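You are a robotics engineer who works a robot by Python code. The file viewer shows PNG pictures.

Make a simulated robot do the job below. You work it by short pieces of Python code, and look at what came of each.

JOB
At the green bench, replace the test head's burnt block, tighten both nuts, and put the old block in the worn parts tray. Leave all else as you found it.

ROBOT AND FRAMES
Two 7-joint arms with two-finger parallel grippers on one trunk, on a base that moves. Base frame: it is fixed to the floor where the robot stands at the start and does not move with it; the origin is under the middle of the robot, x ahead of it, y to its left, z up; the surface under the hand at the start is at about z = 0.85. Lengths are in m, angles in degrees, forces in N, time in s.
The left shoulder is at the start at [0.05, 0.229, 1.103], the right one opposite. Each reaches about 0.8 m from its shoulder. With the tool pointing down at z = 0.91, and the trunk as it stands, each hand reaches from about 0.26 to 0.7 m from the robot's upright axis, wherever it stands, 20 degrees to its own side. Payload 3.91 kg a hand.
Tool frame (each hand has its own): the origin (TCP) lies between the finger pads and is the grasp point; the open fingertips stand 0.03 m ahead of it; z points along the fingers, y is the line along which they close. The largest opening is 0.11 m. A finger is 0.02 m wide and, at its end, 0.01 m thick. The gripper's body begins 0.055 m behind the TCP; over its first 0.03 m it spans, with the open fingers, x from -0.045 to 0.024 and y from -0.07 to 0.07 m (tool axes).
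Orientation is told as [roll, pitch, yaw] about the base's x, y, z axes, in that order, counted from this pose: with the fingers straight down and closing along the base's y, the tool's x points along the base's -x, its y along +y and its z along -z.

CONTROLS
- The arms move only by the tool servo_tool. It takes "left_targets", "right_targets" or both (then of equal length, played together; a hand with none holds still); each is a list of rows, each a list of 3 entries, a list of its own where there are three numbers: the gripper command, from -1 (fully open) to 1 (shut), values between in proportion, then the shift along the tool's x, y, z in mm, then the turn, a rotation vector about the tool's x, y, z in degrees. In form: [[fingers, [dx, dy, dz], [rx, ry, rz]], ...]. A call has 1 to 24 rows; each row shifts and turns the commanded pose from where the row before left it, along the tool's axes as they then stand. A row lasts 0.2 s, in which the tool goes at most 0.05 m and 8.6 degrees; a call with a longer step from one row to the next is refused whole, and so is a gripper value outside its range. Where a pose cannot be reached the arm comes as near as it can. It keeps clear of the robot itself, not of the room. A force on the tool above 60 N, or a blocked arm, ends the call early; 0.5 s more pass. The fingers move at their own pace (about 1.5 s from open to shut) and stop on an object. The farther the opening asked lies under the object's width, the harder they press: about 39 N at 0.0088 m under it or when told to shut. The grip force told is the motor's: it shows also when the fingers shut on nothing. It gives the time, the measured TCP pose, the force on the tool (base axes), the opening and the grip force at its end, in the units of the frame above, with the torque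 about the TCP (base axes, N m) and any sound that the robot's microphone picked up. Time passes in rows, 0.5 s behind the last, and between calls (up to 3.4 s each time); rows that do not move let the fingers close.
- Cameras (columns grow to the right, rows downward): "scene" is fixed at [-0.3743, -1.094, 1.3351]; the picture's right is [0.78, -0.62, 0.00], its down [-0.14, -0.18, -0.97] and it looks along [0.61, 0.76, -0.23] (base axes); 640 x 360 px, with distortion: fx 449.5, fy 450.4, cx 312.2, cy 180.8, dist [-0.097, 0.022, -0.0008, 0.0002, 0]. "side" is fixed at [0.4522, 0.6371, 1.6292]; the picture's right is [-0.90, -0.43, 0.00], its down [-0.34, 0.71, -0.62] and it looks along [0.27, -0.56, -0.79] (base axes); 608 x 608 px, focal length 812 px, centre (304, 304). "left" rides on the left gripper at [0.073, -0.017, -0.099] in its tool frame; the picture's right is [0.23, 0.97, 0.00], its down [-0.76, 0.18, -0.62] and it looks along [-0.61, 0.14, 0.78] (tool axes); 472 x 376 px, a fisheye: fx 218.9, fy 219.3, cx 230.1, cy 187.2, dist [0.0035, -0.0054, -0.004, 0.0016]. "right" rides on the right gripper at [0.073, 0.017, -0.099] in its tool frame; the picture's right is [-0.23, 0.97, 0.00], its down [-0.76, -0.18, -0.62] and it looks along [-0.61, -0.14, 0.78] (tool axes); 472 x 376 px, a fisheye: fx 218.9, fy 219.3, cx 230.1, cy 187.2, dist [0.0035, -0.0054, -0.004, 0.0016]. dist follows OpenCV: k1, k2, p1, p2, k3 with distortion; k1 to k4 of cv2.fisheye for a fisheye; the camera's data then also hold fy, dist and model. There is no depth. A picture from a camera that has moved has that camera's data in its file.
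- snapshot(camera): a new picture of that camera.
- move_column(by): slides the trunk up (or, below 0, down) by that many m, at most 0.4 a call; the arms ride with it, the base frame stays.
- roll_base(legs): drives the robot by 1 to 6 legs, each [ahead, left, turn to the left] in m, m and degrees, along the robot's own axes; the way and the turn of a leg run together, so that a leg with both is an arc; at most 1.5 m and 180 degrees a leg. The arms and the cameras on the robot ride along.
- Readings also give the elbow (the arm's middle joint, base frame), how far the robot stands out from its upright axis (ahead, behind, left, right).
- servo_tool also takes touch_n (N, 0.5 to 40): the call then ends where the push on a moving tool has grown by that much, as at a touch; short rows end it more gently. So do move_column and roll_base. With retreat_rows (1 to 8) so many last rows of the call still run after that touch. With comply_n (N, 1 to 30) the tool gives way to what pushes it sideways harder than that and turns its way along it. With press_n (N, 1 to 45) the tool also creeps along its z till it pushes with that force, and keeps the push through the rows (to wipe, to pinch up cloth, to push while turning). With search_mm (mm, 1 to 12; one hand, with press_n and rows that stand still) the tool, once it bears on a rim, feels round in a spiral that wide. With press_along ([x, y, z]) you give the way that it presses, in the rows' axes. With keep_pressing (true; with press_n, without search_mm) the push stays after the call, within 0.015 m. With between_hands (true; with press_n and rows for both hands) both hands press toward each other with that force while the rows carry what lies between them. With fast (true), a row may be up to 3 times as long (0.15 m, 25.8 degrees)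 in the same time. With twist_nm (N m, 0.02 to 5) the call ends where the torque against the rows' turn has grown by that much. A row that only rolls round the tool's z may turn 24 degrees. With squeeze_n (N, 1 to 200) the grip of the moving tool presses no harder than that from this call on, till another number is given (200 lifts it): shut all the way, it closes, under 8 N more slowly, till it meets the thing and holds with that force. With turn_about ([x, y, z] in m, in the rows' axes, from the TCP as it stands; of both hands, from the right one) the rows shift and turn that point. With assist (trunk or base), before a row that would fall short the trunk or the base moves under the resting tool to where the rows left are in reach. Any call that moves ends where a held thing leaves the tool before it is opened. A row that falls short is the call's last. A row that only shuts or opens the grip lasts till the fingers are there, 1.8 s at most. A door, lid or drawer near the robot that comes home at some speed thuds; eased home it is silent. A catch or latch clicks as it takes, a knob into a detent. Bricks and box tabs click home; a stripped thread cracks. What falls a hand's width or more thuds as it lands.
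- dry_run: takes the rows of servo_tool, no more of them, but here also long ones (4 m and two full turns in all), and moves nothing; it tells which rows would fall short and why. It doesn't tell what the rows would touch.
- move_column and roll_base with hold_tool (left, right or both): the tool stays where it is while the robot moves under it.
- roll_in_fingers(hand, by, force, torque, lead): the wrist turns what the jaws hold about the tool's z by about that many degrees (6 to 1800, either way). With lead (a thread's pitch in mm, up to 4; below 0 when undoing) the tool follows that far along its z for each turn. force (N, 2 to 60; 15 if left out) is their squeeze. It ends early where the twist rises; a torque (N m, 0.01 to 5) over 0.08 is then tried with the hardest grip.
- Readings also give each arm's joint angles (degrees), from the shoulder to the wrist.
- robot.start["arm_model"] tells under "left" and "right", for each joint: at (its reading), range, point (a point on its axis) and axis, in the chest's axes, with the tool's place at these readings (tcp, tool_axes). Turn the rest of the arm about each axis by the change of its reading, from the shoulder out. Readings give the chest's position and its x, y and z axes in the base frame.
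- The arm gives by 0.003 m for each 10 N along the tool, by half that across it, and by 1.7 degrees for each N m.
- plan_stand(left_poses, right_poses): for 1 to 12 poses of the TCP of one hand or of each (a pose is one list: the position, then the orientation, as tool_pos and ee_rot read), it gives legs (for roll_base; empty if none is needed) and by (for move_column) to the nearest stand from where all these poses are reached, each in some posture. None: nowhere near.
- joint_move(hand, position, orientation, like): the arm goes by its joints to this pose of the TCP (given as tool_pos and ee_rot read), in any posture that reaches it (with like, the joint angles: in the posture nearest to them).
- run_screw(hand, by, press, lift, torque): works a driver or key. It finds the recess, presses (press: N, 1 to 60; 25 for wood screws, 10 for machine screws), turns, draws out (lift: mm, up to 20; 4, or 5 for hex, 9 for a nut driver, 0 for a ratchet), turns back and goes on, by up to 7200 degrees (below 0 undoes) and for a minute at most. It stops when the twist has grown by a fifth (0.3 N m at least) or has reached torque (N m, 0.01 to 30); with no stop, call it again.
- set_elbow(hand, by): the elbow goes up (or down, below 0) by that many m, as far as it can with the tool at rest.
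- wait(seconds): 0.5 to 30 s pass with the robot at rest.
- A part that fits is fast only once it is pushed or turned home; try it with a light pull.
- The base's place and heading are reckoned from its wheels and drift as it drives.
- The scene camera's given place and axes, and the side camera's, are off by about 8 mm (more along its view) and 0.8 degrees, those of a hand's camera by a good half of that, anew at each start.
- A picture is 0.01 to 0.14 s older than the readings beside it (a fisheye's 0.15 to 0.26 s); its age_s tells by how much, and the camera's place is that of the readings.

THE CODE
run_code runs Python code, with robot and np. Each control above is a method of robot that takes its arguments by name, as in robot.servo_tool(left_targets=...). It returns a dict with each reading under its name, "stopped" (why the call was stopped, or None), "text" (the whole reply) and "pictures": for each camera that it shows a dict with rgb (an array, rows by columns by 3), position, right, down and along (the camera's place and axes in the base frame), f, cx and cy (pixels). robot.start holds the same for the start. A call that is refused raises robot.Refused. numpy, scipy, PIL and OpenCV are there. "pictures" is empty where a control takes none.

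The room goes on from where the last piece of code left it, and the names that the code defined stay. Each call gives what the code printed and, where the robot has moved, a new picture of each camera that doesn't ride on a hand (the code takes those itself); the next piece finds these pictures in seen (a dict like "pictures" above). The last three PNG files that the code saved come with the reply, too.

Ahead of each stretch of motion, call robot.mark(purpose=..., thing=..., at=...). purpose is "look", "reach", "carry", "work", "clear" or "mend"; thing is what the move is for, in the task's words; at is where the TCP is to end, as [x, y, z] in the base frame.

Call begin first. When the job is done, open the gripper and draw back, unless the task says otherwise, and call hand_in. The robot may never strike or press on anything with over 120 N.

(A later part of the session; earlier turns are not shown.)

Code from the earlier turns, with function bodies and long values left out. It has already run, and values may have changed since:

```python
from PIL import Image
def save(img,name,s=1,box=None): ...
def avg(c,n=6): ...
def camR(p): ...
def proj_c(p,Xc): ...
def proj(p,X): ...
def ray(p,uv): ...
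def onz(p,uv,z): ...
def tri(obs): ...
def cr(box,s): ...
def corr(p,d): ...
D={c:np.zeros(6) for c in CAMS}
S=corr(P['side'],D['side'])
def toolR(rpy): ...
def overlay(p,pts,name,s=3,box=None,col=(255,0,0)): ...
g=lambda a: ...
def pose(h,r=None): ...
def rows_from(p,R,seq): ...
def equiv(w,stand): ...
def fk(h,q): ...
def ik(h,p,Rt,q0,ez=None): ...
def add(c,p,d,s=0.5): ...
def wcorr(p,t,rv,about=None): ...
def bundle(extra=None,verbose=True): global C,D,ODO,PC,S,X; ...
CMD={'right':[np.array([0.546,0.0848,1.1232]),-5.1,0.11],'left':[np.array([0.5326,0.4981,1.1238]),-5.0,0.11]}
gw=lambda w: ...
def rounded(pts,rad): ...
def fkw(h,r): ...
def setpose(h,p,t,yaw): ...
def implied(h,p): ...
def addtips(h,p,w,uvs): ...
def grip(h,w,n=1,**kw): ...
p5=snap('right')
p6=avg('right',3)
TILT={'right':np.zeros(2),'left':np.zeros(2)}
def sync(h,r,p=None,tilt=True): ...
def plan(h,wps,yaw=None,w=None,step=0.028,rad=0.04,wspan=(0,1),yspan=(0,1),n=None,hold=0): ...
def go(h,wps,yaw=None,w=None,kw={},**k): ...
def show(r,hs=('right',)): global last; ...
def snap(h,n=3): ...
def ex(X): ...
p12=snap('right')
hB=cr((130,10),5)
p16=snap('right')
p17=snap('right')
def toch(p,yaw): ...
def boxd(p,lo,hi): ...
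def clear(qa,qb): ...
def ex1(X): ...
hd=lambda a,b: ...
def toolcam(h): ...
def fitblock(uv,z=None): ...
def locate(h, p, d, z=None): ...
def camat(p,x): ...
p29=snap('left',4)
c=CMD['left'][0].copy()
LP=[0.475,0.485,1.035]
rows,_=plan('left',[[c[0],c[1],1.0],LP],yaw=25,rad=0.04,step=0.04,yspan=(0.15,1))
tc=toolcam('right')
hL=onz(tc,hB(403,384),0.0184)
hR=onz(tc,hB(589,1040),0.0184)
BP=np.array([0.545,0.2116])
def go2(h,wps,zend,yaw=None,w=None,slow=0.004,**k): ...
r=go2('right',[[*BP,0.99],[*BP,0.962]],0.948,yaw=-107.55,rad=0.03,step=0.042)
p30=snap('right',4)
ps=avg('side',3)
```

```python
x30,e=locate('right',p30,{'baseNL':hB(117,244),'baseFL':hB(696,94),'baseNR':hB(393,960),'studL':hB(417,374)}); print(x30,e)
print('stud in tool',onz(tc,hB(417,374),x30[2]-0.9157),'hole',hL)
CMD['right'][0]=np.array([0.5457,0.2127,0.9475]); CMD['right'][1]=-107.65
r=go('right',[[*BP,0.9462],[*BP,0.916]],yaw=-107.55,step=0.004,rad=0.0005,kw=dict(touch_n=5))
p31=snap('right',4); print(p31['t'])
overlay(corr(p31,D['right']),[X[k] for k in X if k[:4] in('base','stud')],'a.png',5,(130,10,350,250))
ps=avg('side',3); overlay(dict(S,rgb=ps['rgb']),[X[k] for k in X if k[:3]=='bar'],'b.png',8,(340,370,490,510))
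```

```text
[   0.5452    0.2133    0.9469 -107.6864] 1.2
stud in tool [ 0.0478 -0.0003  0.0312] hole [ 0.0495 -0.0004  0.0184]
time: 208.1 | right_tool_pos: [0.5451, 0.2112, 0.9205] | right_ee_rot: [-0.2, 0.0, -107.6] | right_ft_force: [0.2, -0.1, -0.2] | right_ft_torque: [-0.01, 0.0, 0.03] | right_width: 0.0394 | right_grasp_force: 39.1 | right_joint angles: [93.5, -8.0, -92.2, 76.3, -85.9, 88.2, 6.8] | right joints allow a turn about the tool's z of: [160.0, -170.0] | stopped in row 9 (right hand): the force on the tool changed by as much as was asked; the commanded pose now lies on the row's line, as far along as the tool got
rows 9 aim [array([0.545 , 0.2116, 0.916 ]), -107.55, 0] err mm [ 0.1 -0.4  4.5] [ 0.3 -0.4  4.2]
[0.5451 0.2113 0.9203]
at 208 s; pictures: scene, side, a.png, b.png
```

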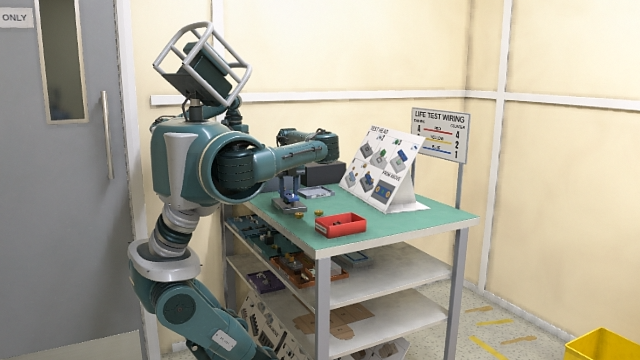

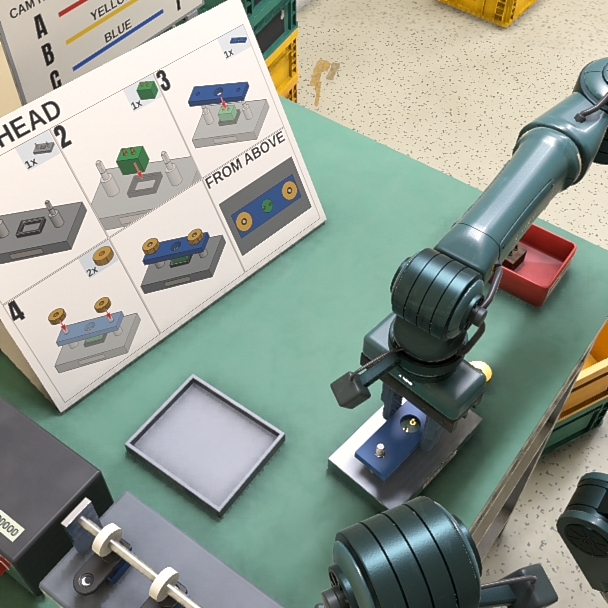

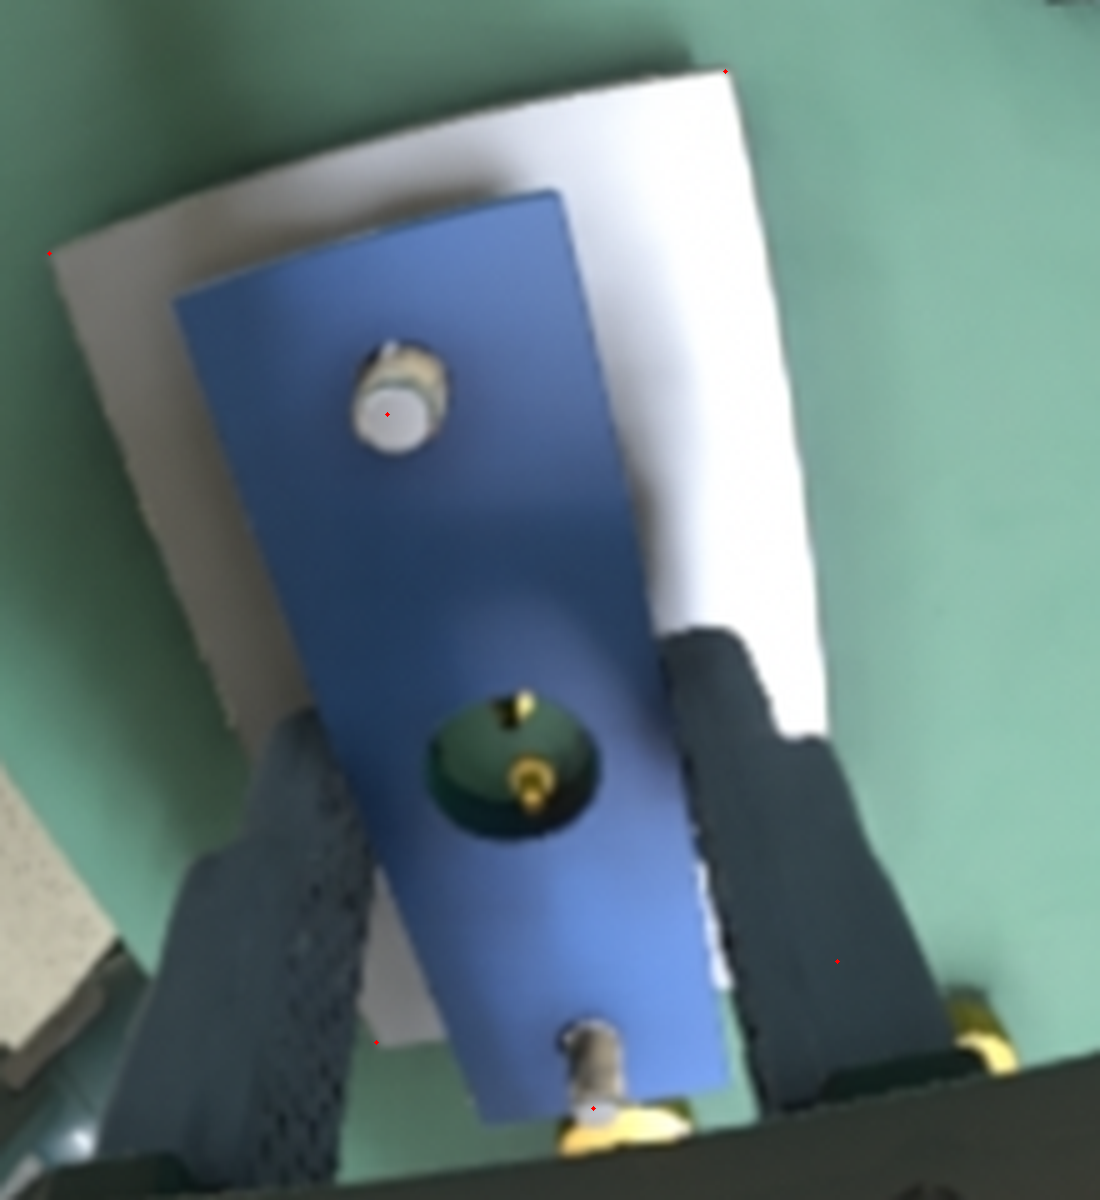

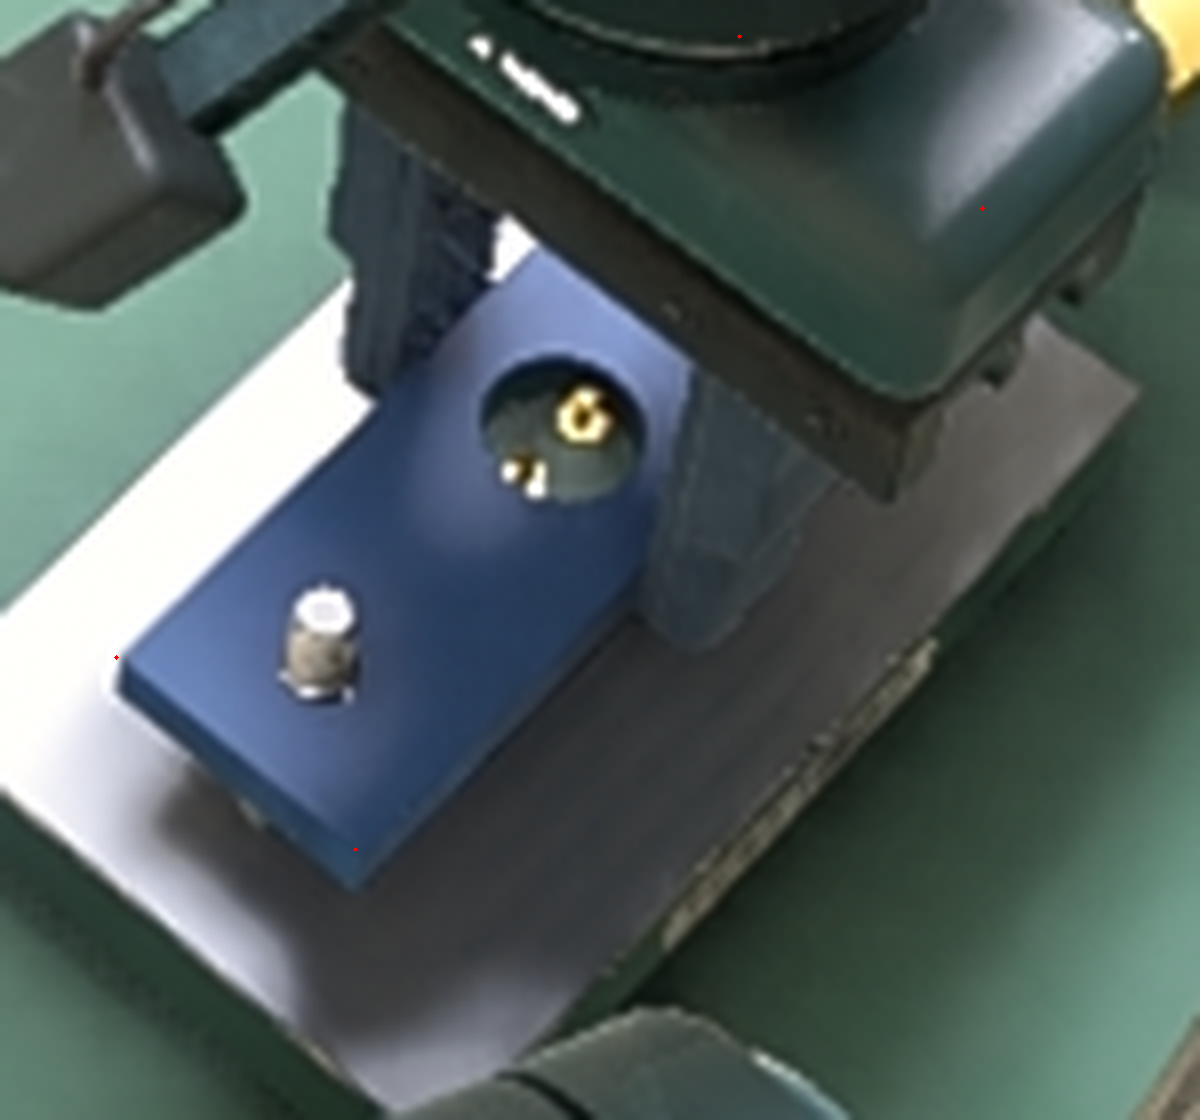

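```python
TILT['right']*=0; CMD['right'][0]=np.array([0.5451,0.2113,0.9203]); CMD['right'][1]=-107.6
NB=np.array([0.5757,0.0757]); NA=np.array([0.505,0.0955]); c=CMD['right'][0].copy()
robot.mark(purpose='clear',thing='clamp bar',at=[c[0],c[1],0.96])
r=grip('right',0.054)
robot.mark(purpose='reach',thing='second nut',at=[*NB,0.8835])
r=go2('right',[[c[0],c[1],0.972],[*NB,0.965],[*NB,0.912]],0.902,w=0.046,rad=0.025,wspan=(0.5,1),step=0.03)
p32=snap('right',4); print(p32['t'])
overlay(corr(p32,D['right']),[[*NB,0.865],[*NA,0.865],[*p32['t'][:2],0.865],X['baseFR']],'a.png',5,(130,10,350,250))
```

```text
time: 208.6 | right_tool_pos: [0.5446, 0.2109, 0.9204] | right_ee_rot: [-0.2, 0.0, -107.6] | right_ft_force: [-0.4, 0.3, 0.1] | right_mean force: [-0.11, 0.02, 0.24] | right_ft_torque: [-0.02, -0.01, 0.0] | right_width: 0.0541 | right_grasp_force: 0.0 | right_joint angles: [93.5, -7.9, -92.2, 76.5, -85.9, 88.2, 6.9] | right joints allow a turn about the tool's z of: [160.0, -170.0]
time: 211.3 | right_tool_pos: [0.5755, 0.0761, 0.9022] | right_ee_rot: [0.0, -0.2, -107.6] | right_ft_force: [0.6, 0.0, 0.4] | right_ft_torque: [-0.02, 0.01, 0.01] | right_width: 0.0464 | right_grasp_force: 0.0 | right_joint angles: [91.2, 14.6, -92.9, 90.6, -88.7, 87.5, -1.4] | right joints allow a turn about the tool's z of: [170.0, -170.0]
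rows 13 aim [array([0.5757, 0.0757, 0.902 ]), -107.6, 0.046] err mm [-0.2  0.4  0.2] [ 0.9 -0.2  0.4]
[0.5759 0.0758 0.902 ]
at 211 s; pictures: scene, side, a.png
```

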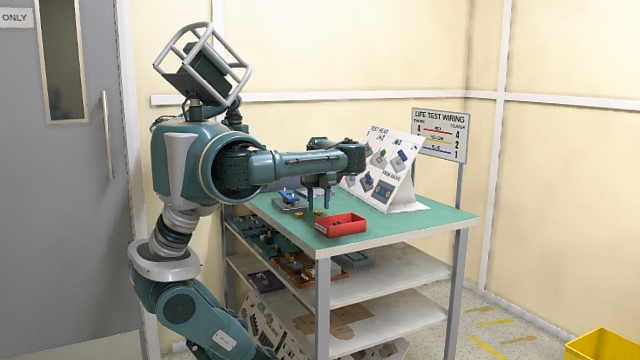

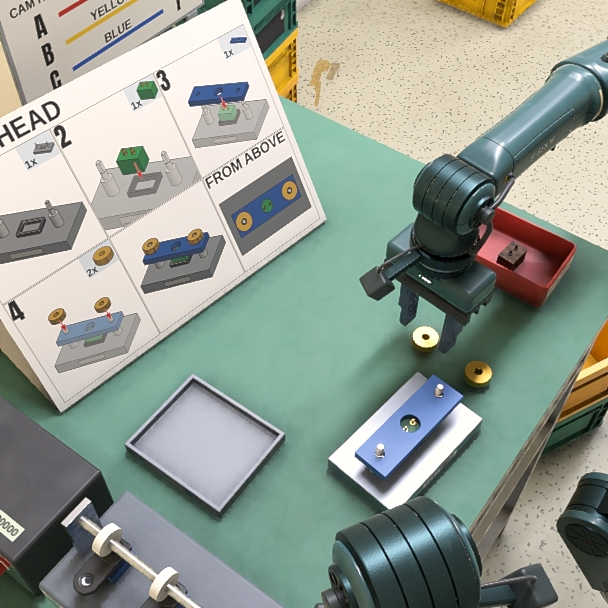

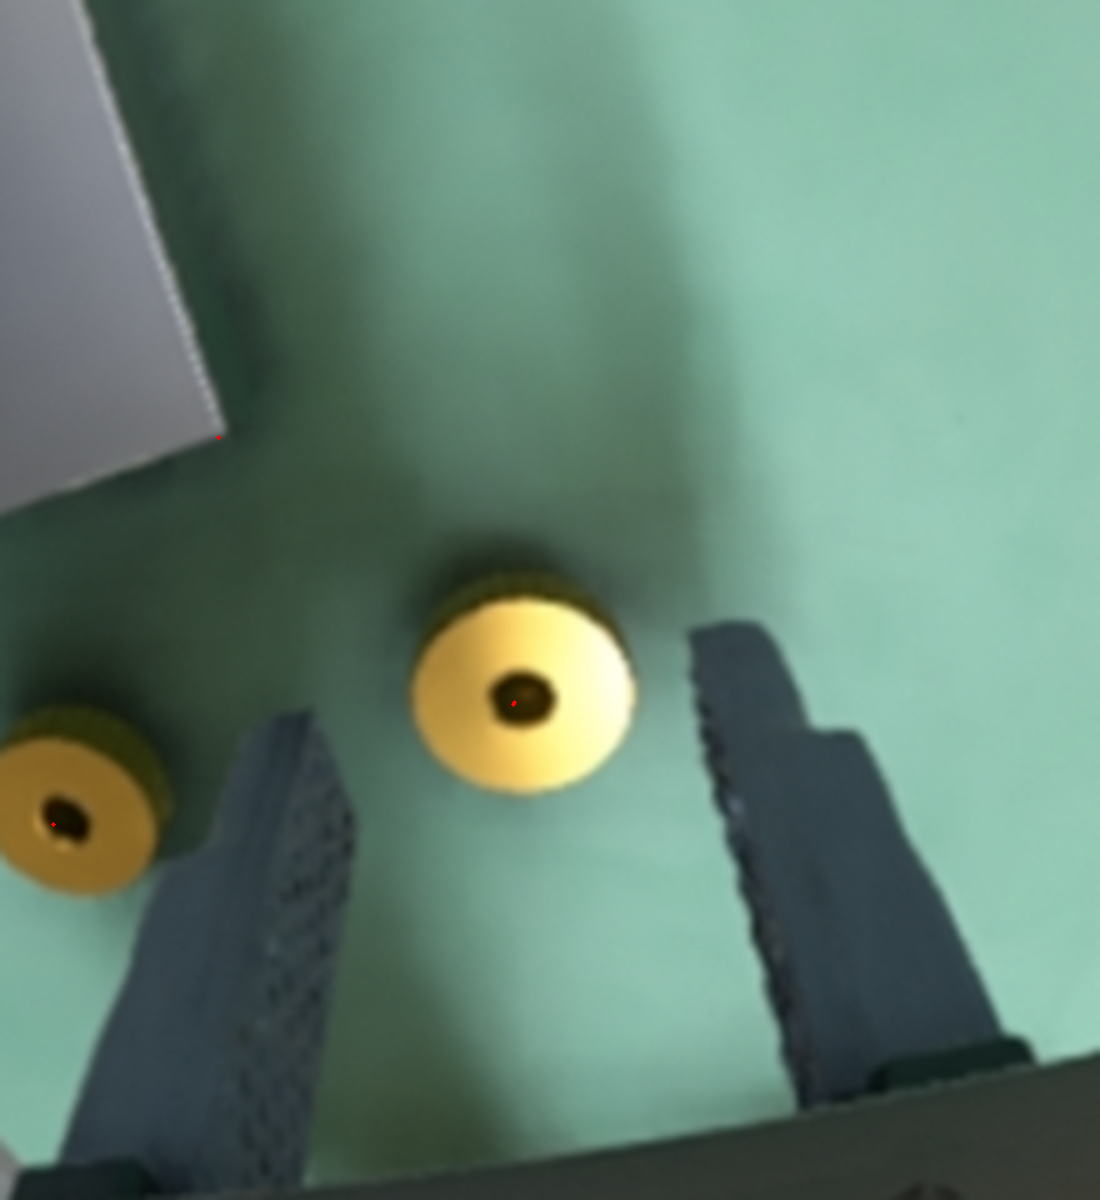

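```python
v=onz(tc,hB(522,699),0.902-0.865); print(v)
CMD['right'][0]=p32['t'].copy()
tgt=p32['t'][:2]+(toolR([0,0,-107.6])@v)[:2]
r=go('right',[[*tgt,0.8828]],w=0.039,step=0.007,hold=1)
assert abs(r['right_ft_force'][2])<3
r=grip('right',0,3)
p33=snap('right',4); print(p33['t'])
def circ(c,rad,n=16): return [np.array(c)+rad*np.array([np.cos(a),np.sin(a),0]) for a in np.linspace(0,2*np.pi,n,endpoint=False)]
zz=p33['t'][2]-0.865
overlay(dict(tc,rgb=g(p33['rgb'])),circ([0,0,zz],0.015)+circ([0,0,zz],0.0043,8)+[[0,0,zz]],'a.png',12,(195,125,275,200))
```

```text
[0.0005 0.0012 0.037 ]
time: 212.5 | right_tool_pos: [0.5755, 0.0751, 0.8823] | right_ee_rot: [-0.1, -0.2, -107.6] | right_ft_force: [-0.5, -0.1, 0.7] | right_ft_torque: [-0.02, -0.01, 0.0] | right_width: 0.0402 | right_grasp_force: 0.0 | right_joint angles: [89.4, 14.4, -94.2, 90.3, -90.5, 85.8, -1.5] | right joints allow a turn about the tool's z of: [170.0, -170.0]
rows 5 aim [array([0.5771, 0.0759, 0.8828]), -107.6, 0.039] err mm [-1.6356 -0.8246 -0.5   ] [-0.3 -0.1 -0.1]
time: 213.7 | right_tool_pos: [0.5767, 0.0759, 0.8836] | right_ee_rot: [-0.1, -0.2, -107.6] | right_ft_force: [0.5, 0.1, 1.2] | right_mean force: [-0.2, -0.21, 0.04] | right_ft_torque: [0.01, 0.02, 0.02] | right_width: 0.0279 | right_grasp_force: 38.4 | right_joint angles: [89.4, 14.4, -94.1, 90.3, -90.4, 85.9, -1.5] | right joints allow a turn about the tool's z of: [170.0, -170.0]
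[0.5764 0.0757 0.883 ]
at 214 s; pictures: scene, side, a.png
```

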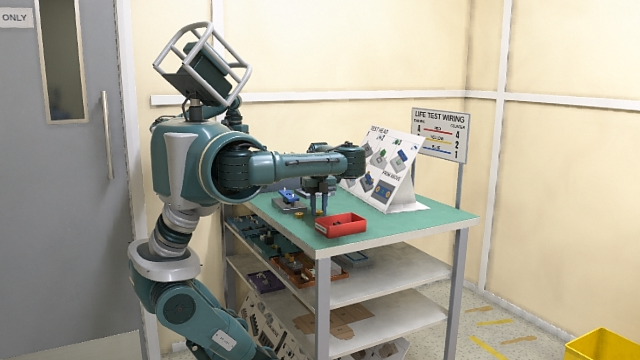

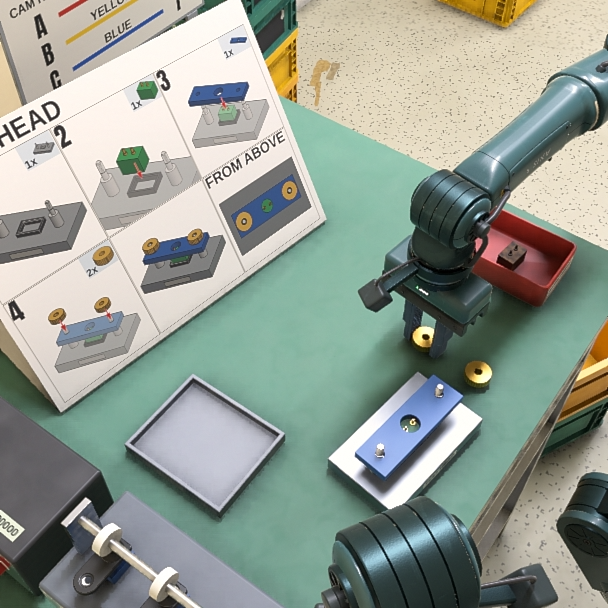

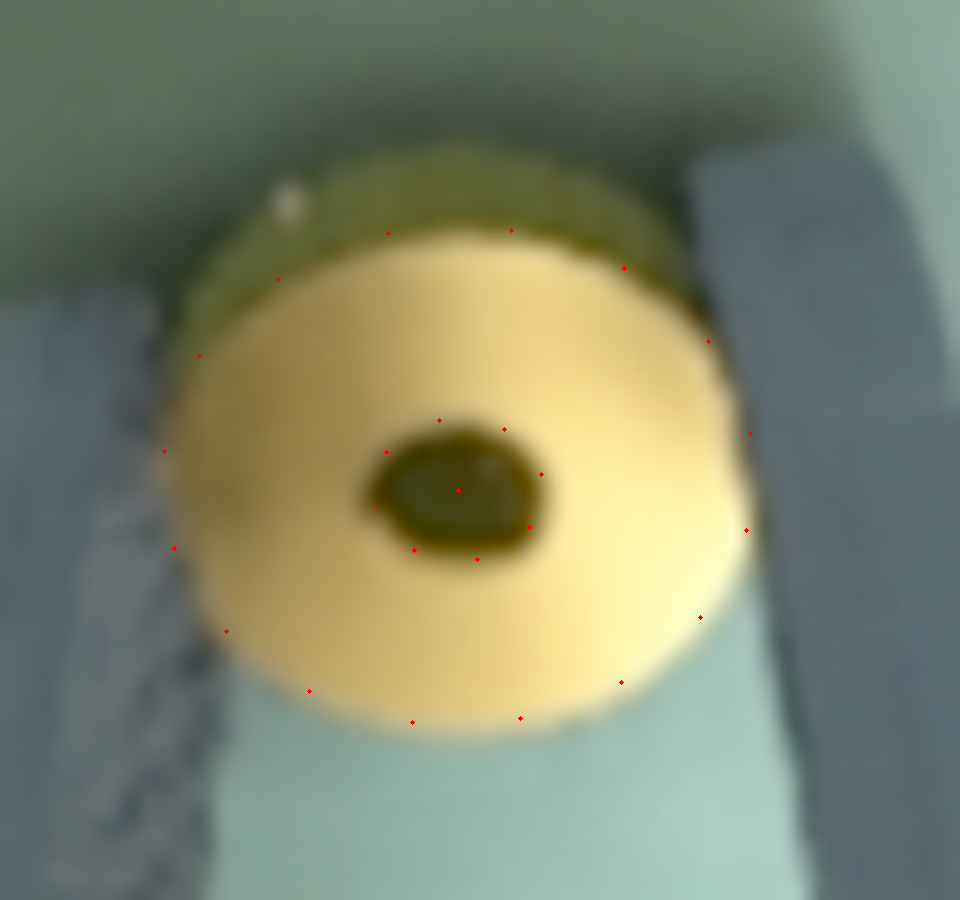

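```python
NL=np.array([0.5597,0.2586]); NR=np.array([0.5311,0.1668])
CMD['right'][0]=np.array([0.5767,0.0757,0.8828]); c=CMD['right'][0].copy()
robot.mark(purpose='carry',thing='second nut',at=[*NL,0.940])
r=go2('right',[[c[0],c[1],0.975],[*NL,0.98],[*NL,0.964]],0.9525,rad=0.025,step=0.03)
p34=snap('right',4); print(p34['t'])
overlay(corr(p34,D['right']),[X[k] for k in X if k[:4] in('base','stud')],'a.png',5,(130,10,350,250))
ps=avg('side',3); overlay(dict(S,rgb=ps['rgb']),circ([*NL,p34['t'][2]-zz],0.015),'b.png',8,(340,370,490,510))
```

```text
time: 216.9 | right_tool_pos: [0.5579, 0.2596, 0.9513] | right_ee_rot: [-0.2, -0.2, -107.7] | right_ft_force: [0.3, 0.2, -0.9] | right_ft_torque: [-0.01, 0.03, 0.01] | right_width: 0.0279 | right_grasp_force: 38.4 | right_joint angles: [96.2, -18.7, -89.6, 59.8, -83.9, 91.7, 1.3] | right joints allow a turn about the tool's z of: [170.0, -170.0]
rows 15 aim [array([0.5597, 0.2586, 0.9525]), -107.6, 0] err mm [-1.8  1.  -1.2] [-0.5  0.2 -0.7]
[0.5589 0.2594 0.9511]
at 217 s; pictures: scene, side, a.png, b.png
```

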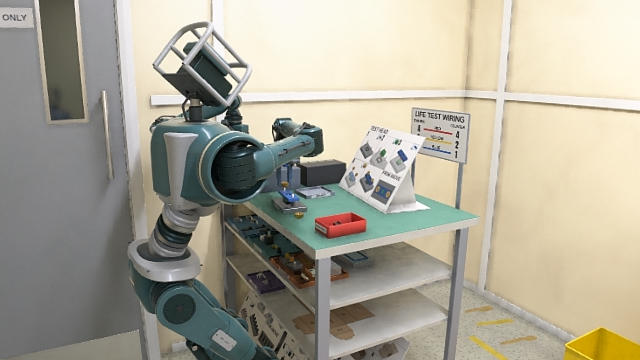

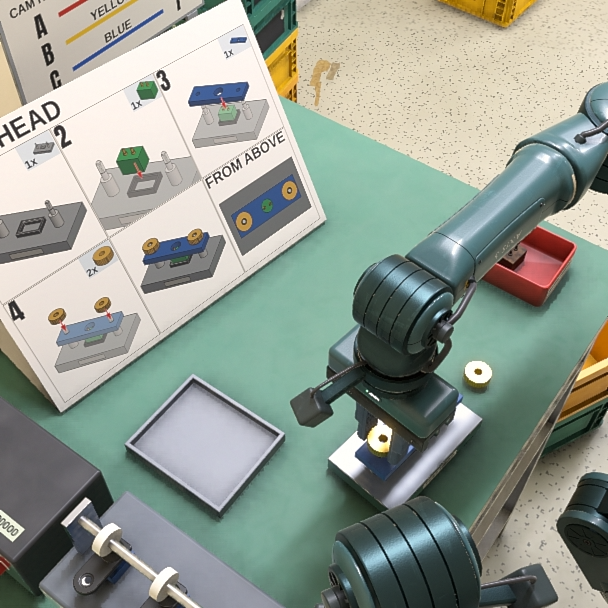

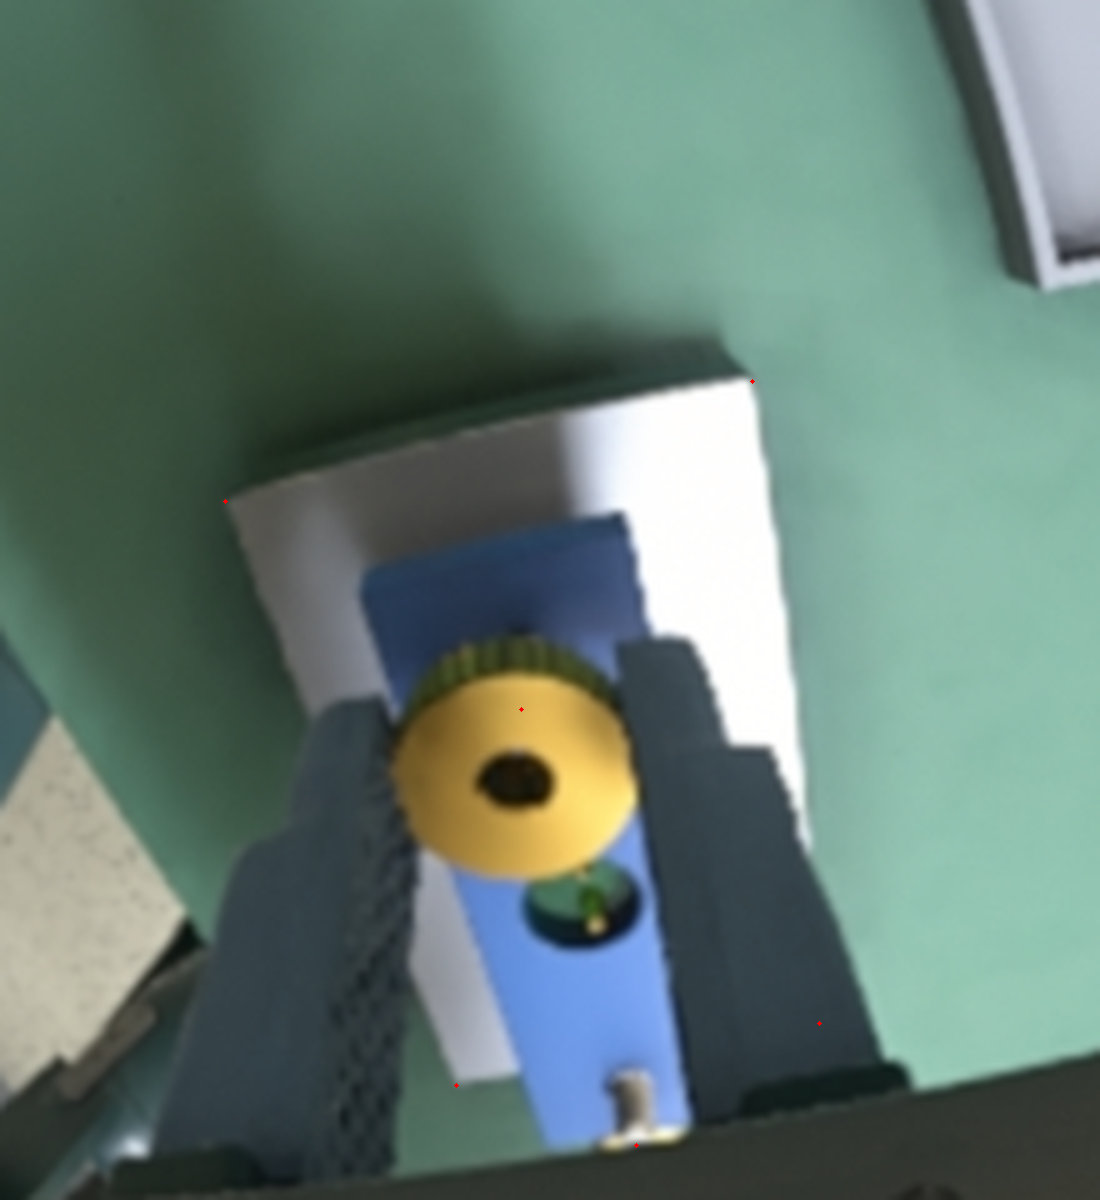

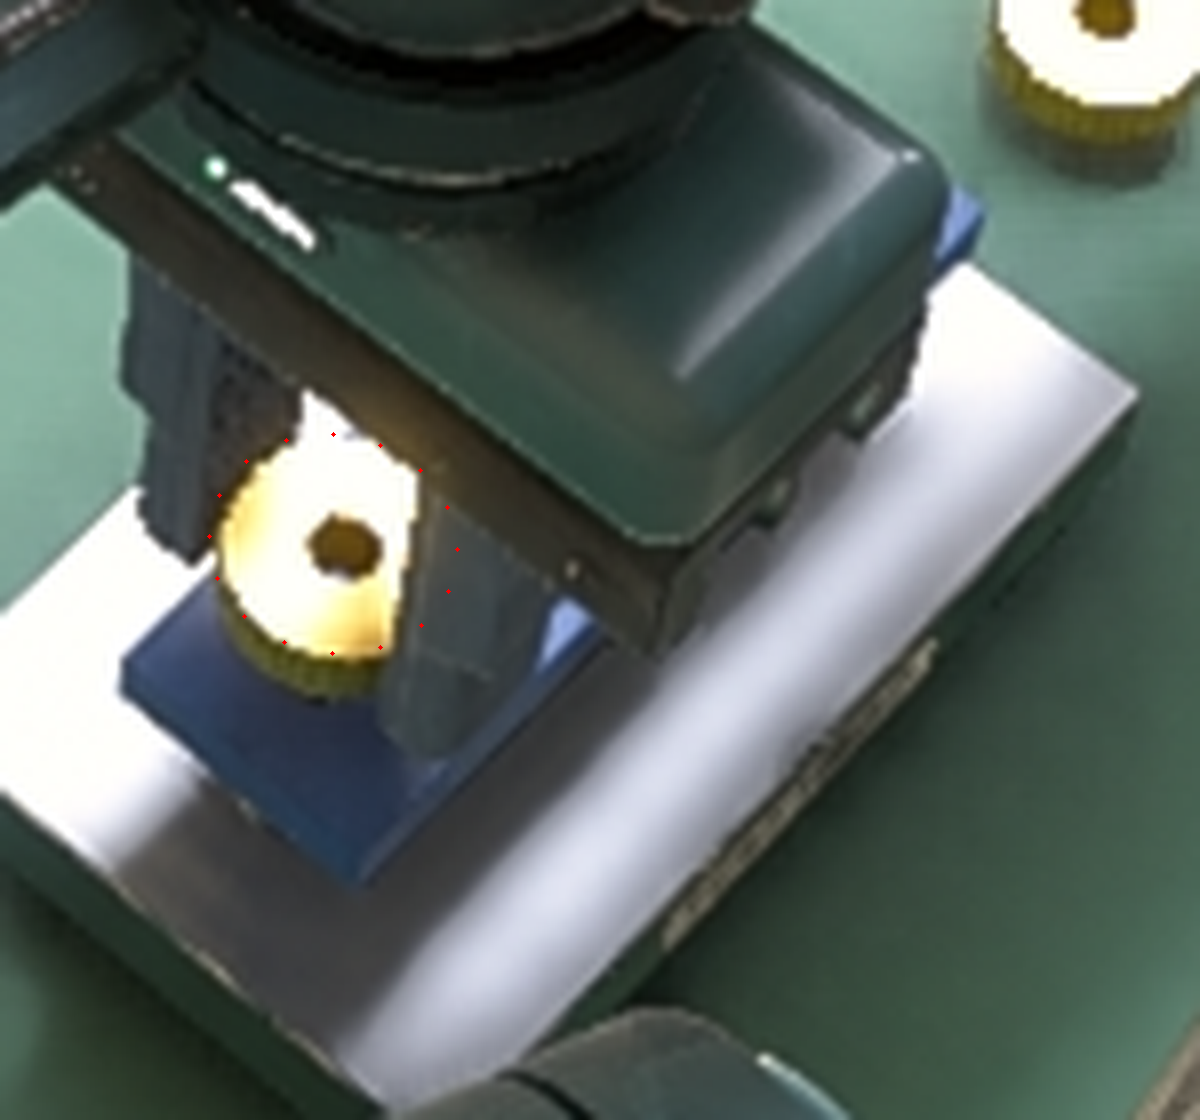

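```python
x34,e=locate('right',p34,{'baseNL':hB(225,500),'baseFL':hB(753,376),'baseNR':hB(456,1085),'trayNR':hB(1039,291)}); print(x34,e)
s4=cr((340,370),8)
print(onz(S,s4(345,546),p34['t'][2]-zz),onz(S,s4(325,609),0.9157))
CMD['right'][0]=np.array([(x34[0]+0.5587)/2,x34[1],0.9513])
r=go('right',[[*NL,0.9505],[*NL,0.937]],step=0.0025,rad=0.0003,kw=dict(touch_n=3))
p35=snap('right',4); print(p35['t'])
overlay(corr(p35,D['right']),[X[k] for k in X if k[:4] in('base','stud')],'a.png',5,(130,10,350,250))
```

```text
[   0.5584    0.2587    0.9513 -107.7663] 1.5
[0.5583 0.2584 0.9331] [0.5597 0.258  0.9157]
time: 218.8 | right_tool_pos: [0.5603, 0.2587, 0.9398] | right_ee_rot: [-0.1, -0.2, -107.7] | right_ft_force: [0.6, -0.2, -0.1] | right_ft_torque: [0.02, 0.04, -0.02] | right_width: 0.0279 | right_grasp_force: 38.8 | right_joint angles: [95.1, -18.6, -90.5, 59.8, -84.6, 90.7, 1.1] | right joints allow a turn about the tool's z of: [170.0, -170.0] | stopped in row 7 (right hand): the force on the tool changed by as much as was asked; the commanded pose now lies on the row's line, as far along as the tool got
rows 7 aim [array([0.5597, 0.2586, 0.937 ]), -107.6, 0] err mm [0.6 0.1 2.8] [ 1.4 -0.5  3.6]
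[0.5604 0.2584 0.9397]
at 219 s; pictures: scene, side, a.png
```

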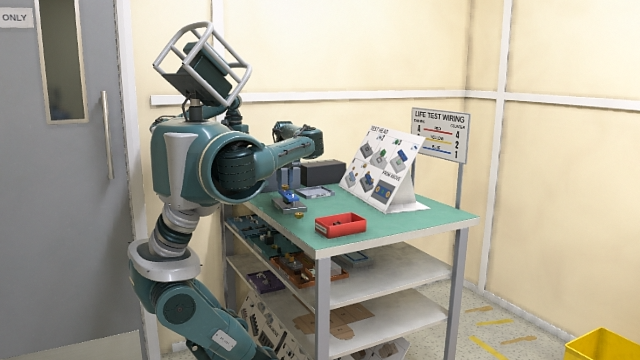

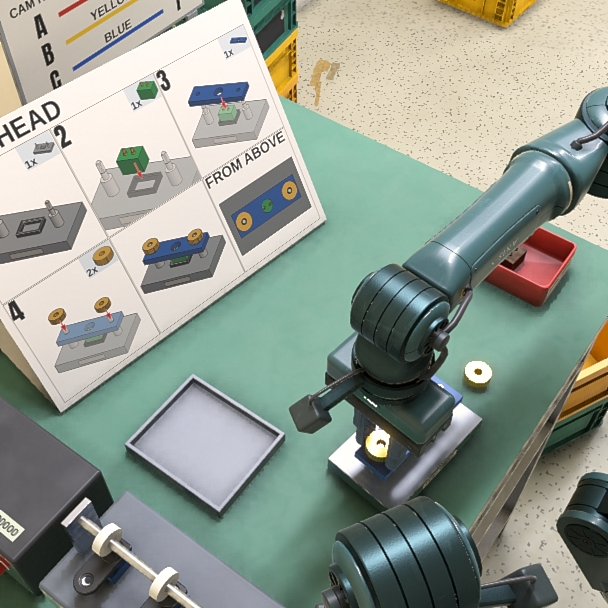

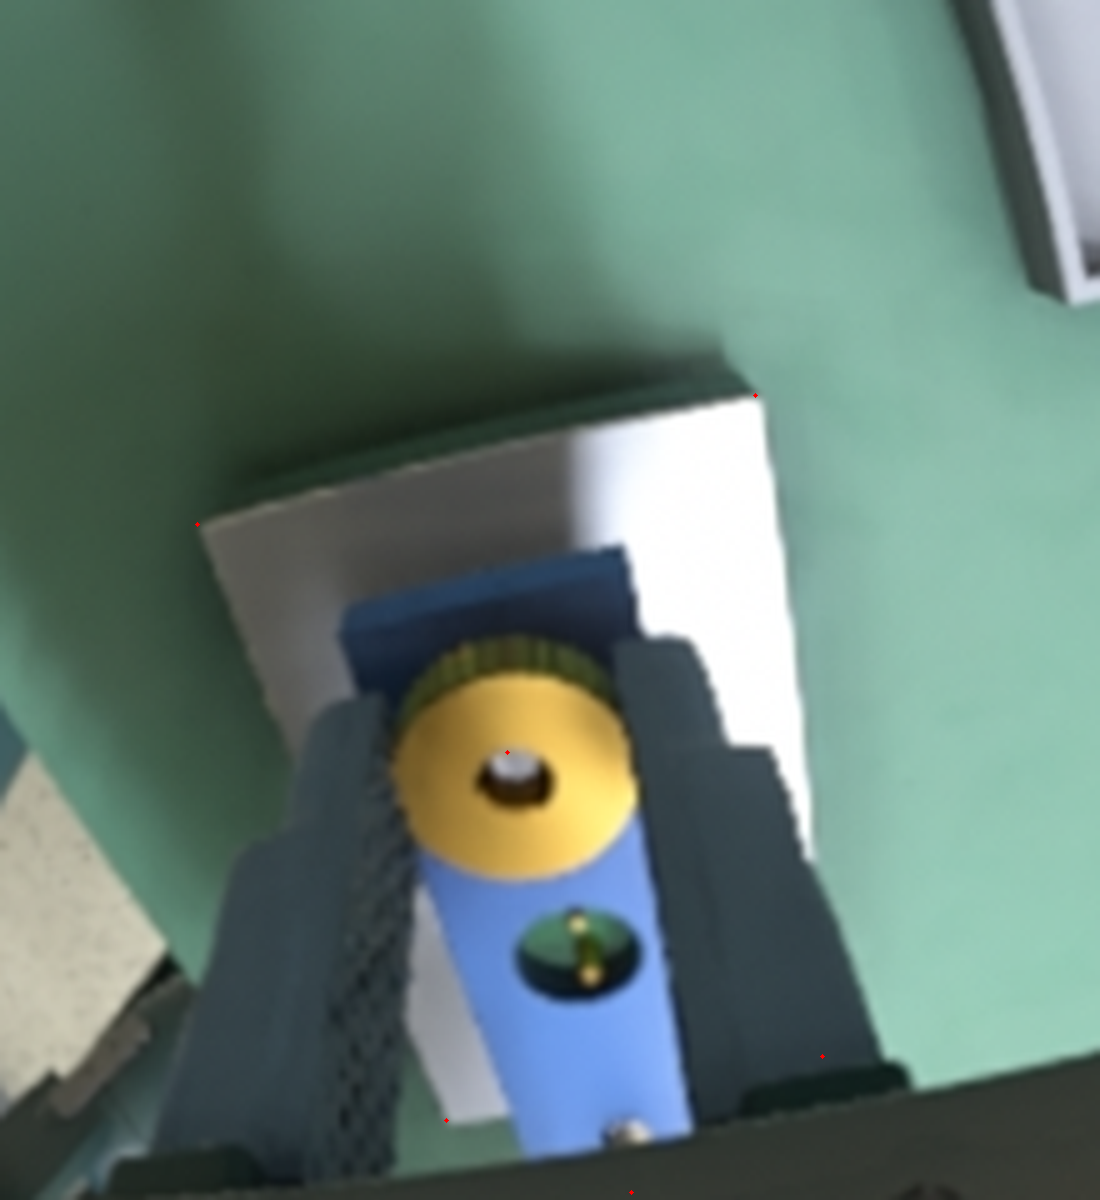

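```python
robot.mark(purpose='work',thing='second nut',at=[*NL,0.934])
r=show(robot.roll_in_fingers(hand='right',by=1800,lead=1.5))
p36=snap('right',4); print(p36['t'])
overlay(corr(p36,D['right']),[X[k] for k in X if k[:4] in('base','stud')],'a.png',5,(130,10,350,250))
ps=avg('side',3); overlay(dict(S,rgb=ps['rgb']),circ([*NL,0.9164],0.015)+[X['baseNR']],'b.png',8,(340,370,490,510))
```

```text
time: 290.7 | right_tool_pos: [0.5599, 0.2584, 0.9372] | right_ee_rot: [0.1, 0.1, 34.1] | right_ft_force: [0.4, 0.2, -0.2] | right_mean force: [-0.34, -0.05, 0.24] | right_ft_torque: [0.01, -0.02, 0.01] | right_width: 0.0444 | right_grasp_force: 0.0 | right_joint angles: [94.3, -18.5, -90.3, 60.1, -85.7, 90.6, -140.5] | fingers rolled: 1477.0 | strokes: 13 | stopped: it turns too hard, or the strokes slip, at about 0.55 N m
[0.5604 0.2583 0.9365]
at 291 s; pictures: scene, side, a.png, b.png
```

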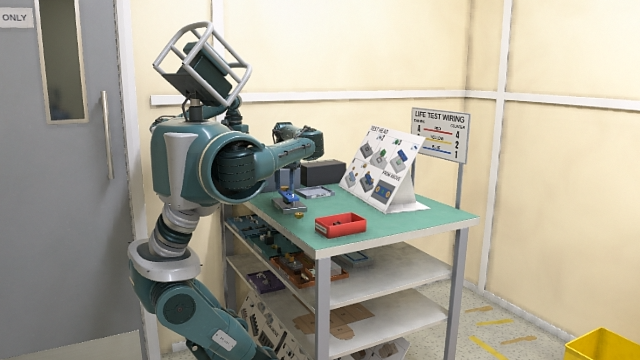

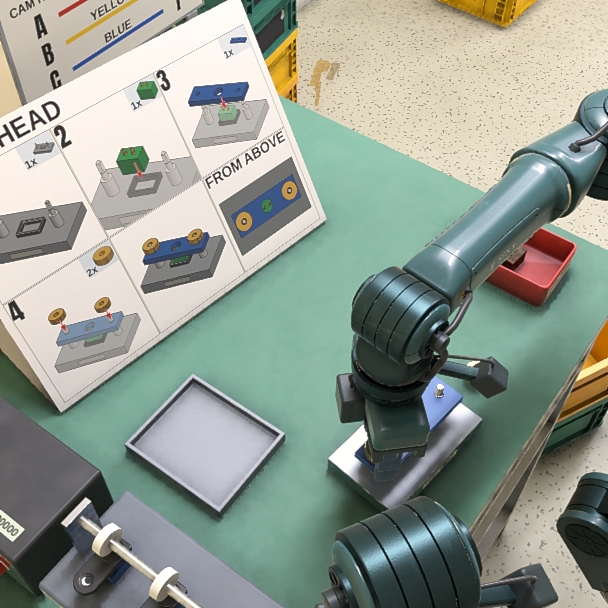

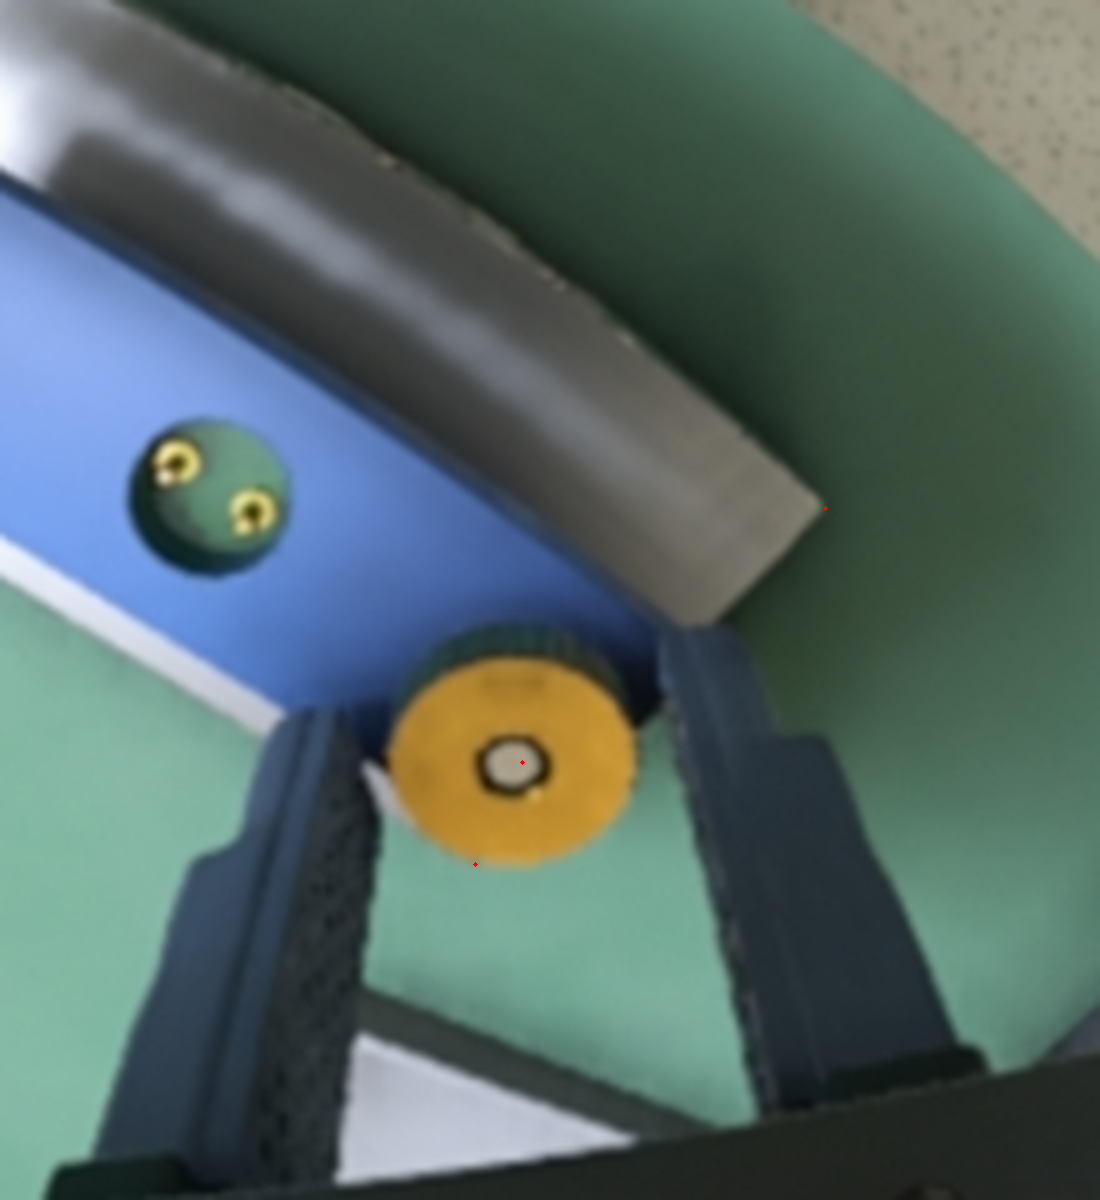

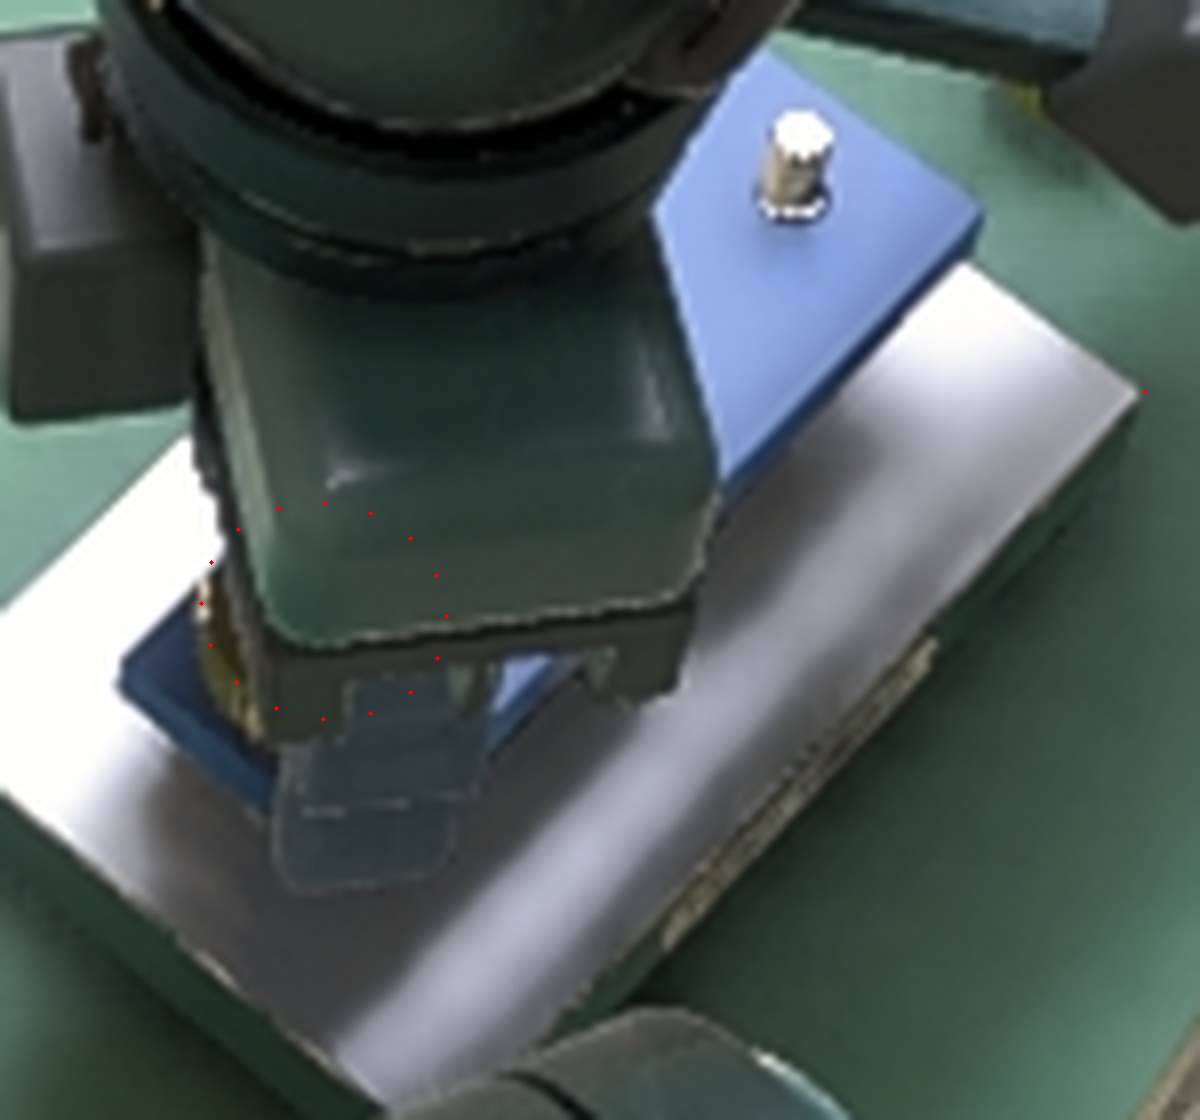

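```python
p36=snap('right',6)
def crop(p,c,s=24,hw=13): 
    im=Image.fromarray(p['rgb']).crop((c[0]-hw,c[1]-hw,c[0]+hw,c[1]+hw)); return np.array(im.resize((2*hw*s,2*hw*s),Image.BICUBIC))
a=np.concatenate([np.concatenate([crop(p5,(233,168)),crop(p12,(233,168))],1),np.concatenate([crop(p6,(233,168)),crop(p36,(233,163))],1)],0)
Image.fromarray(a).save('a.png')
```

```text
at 291 s; pictures: a.png
```

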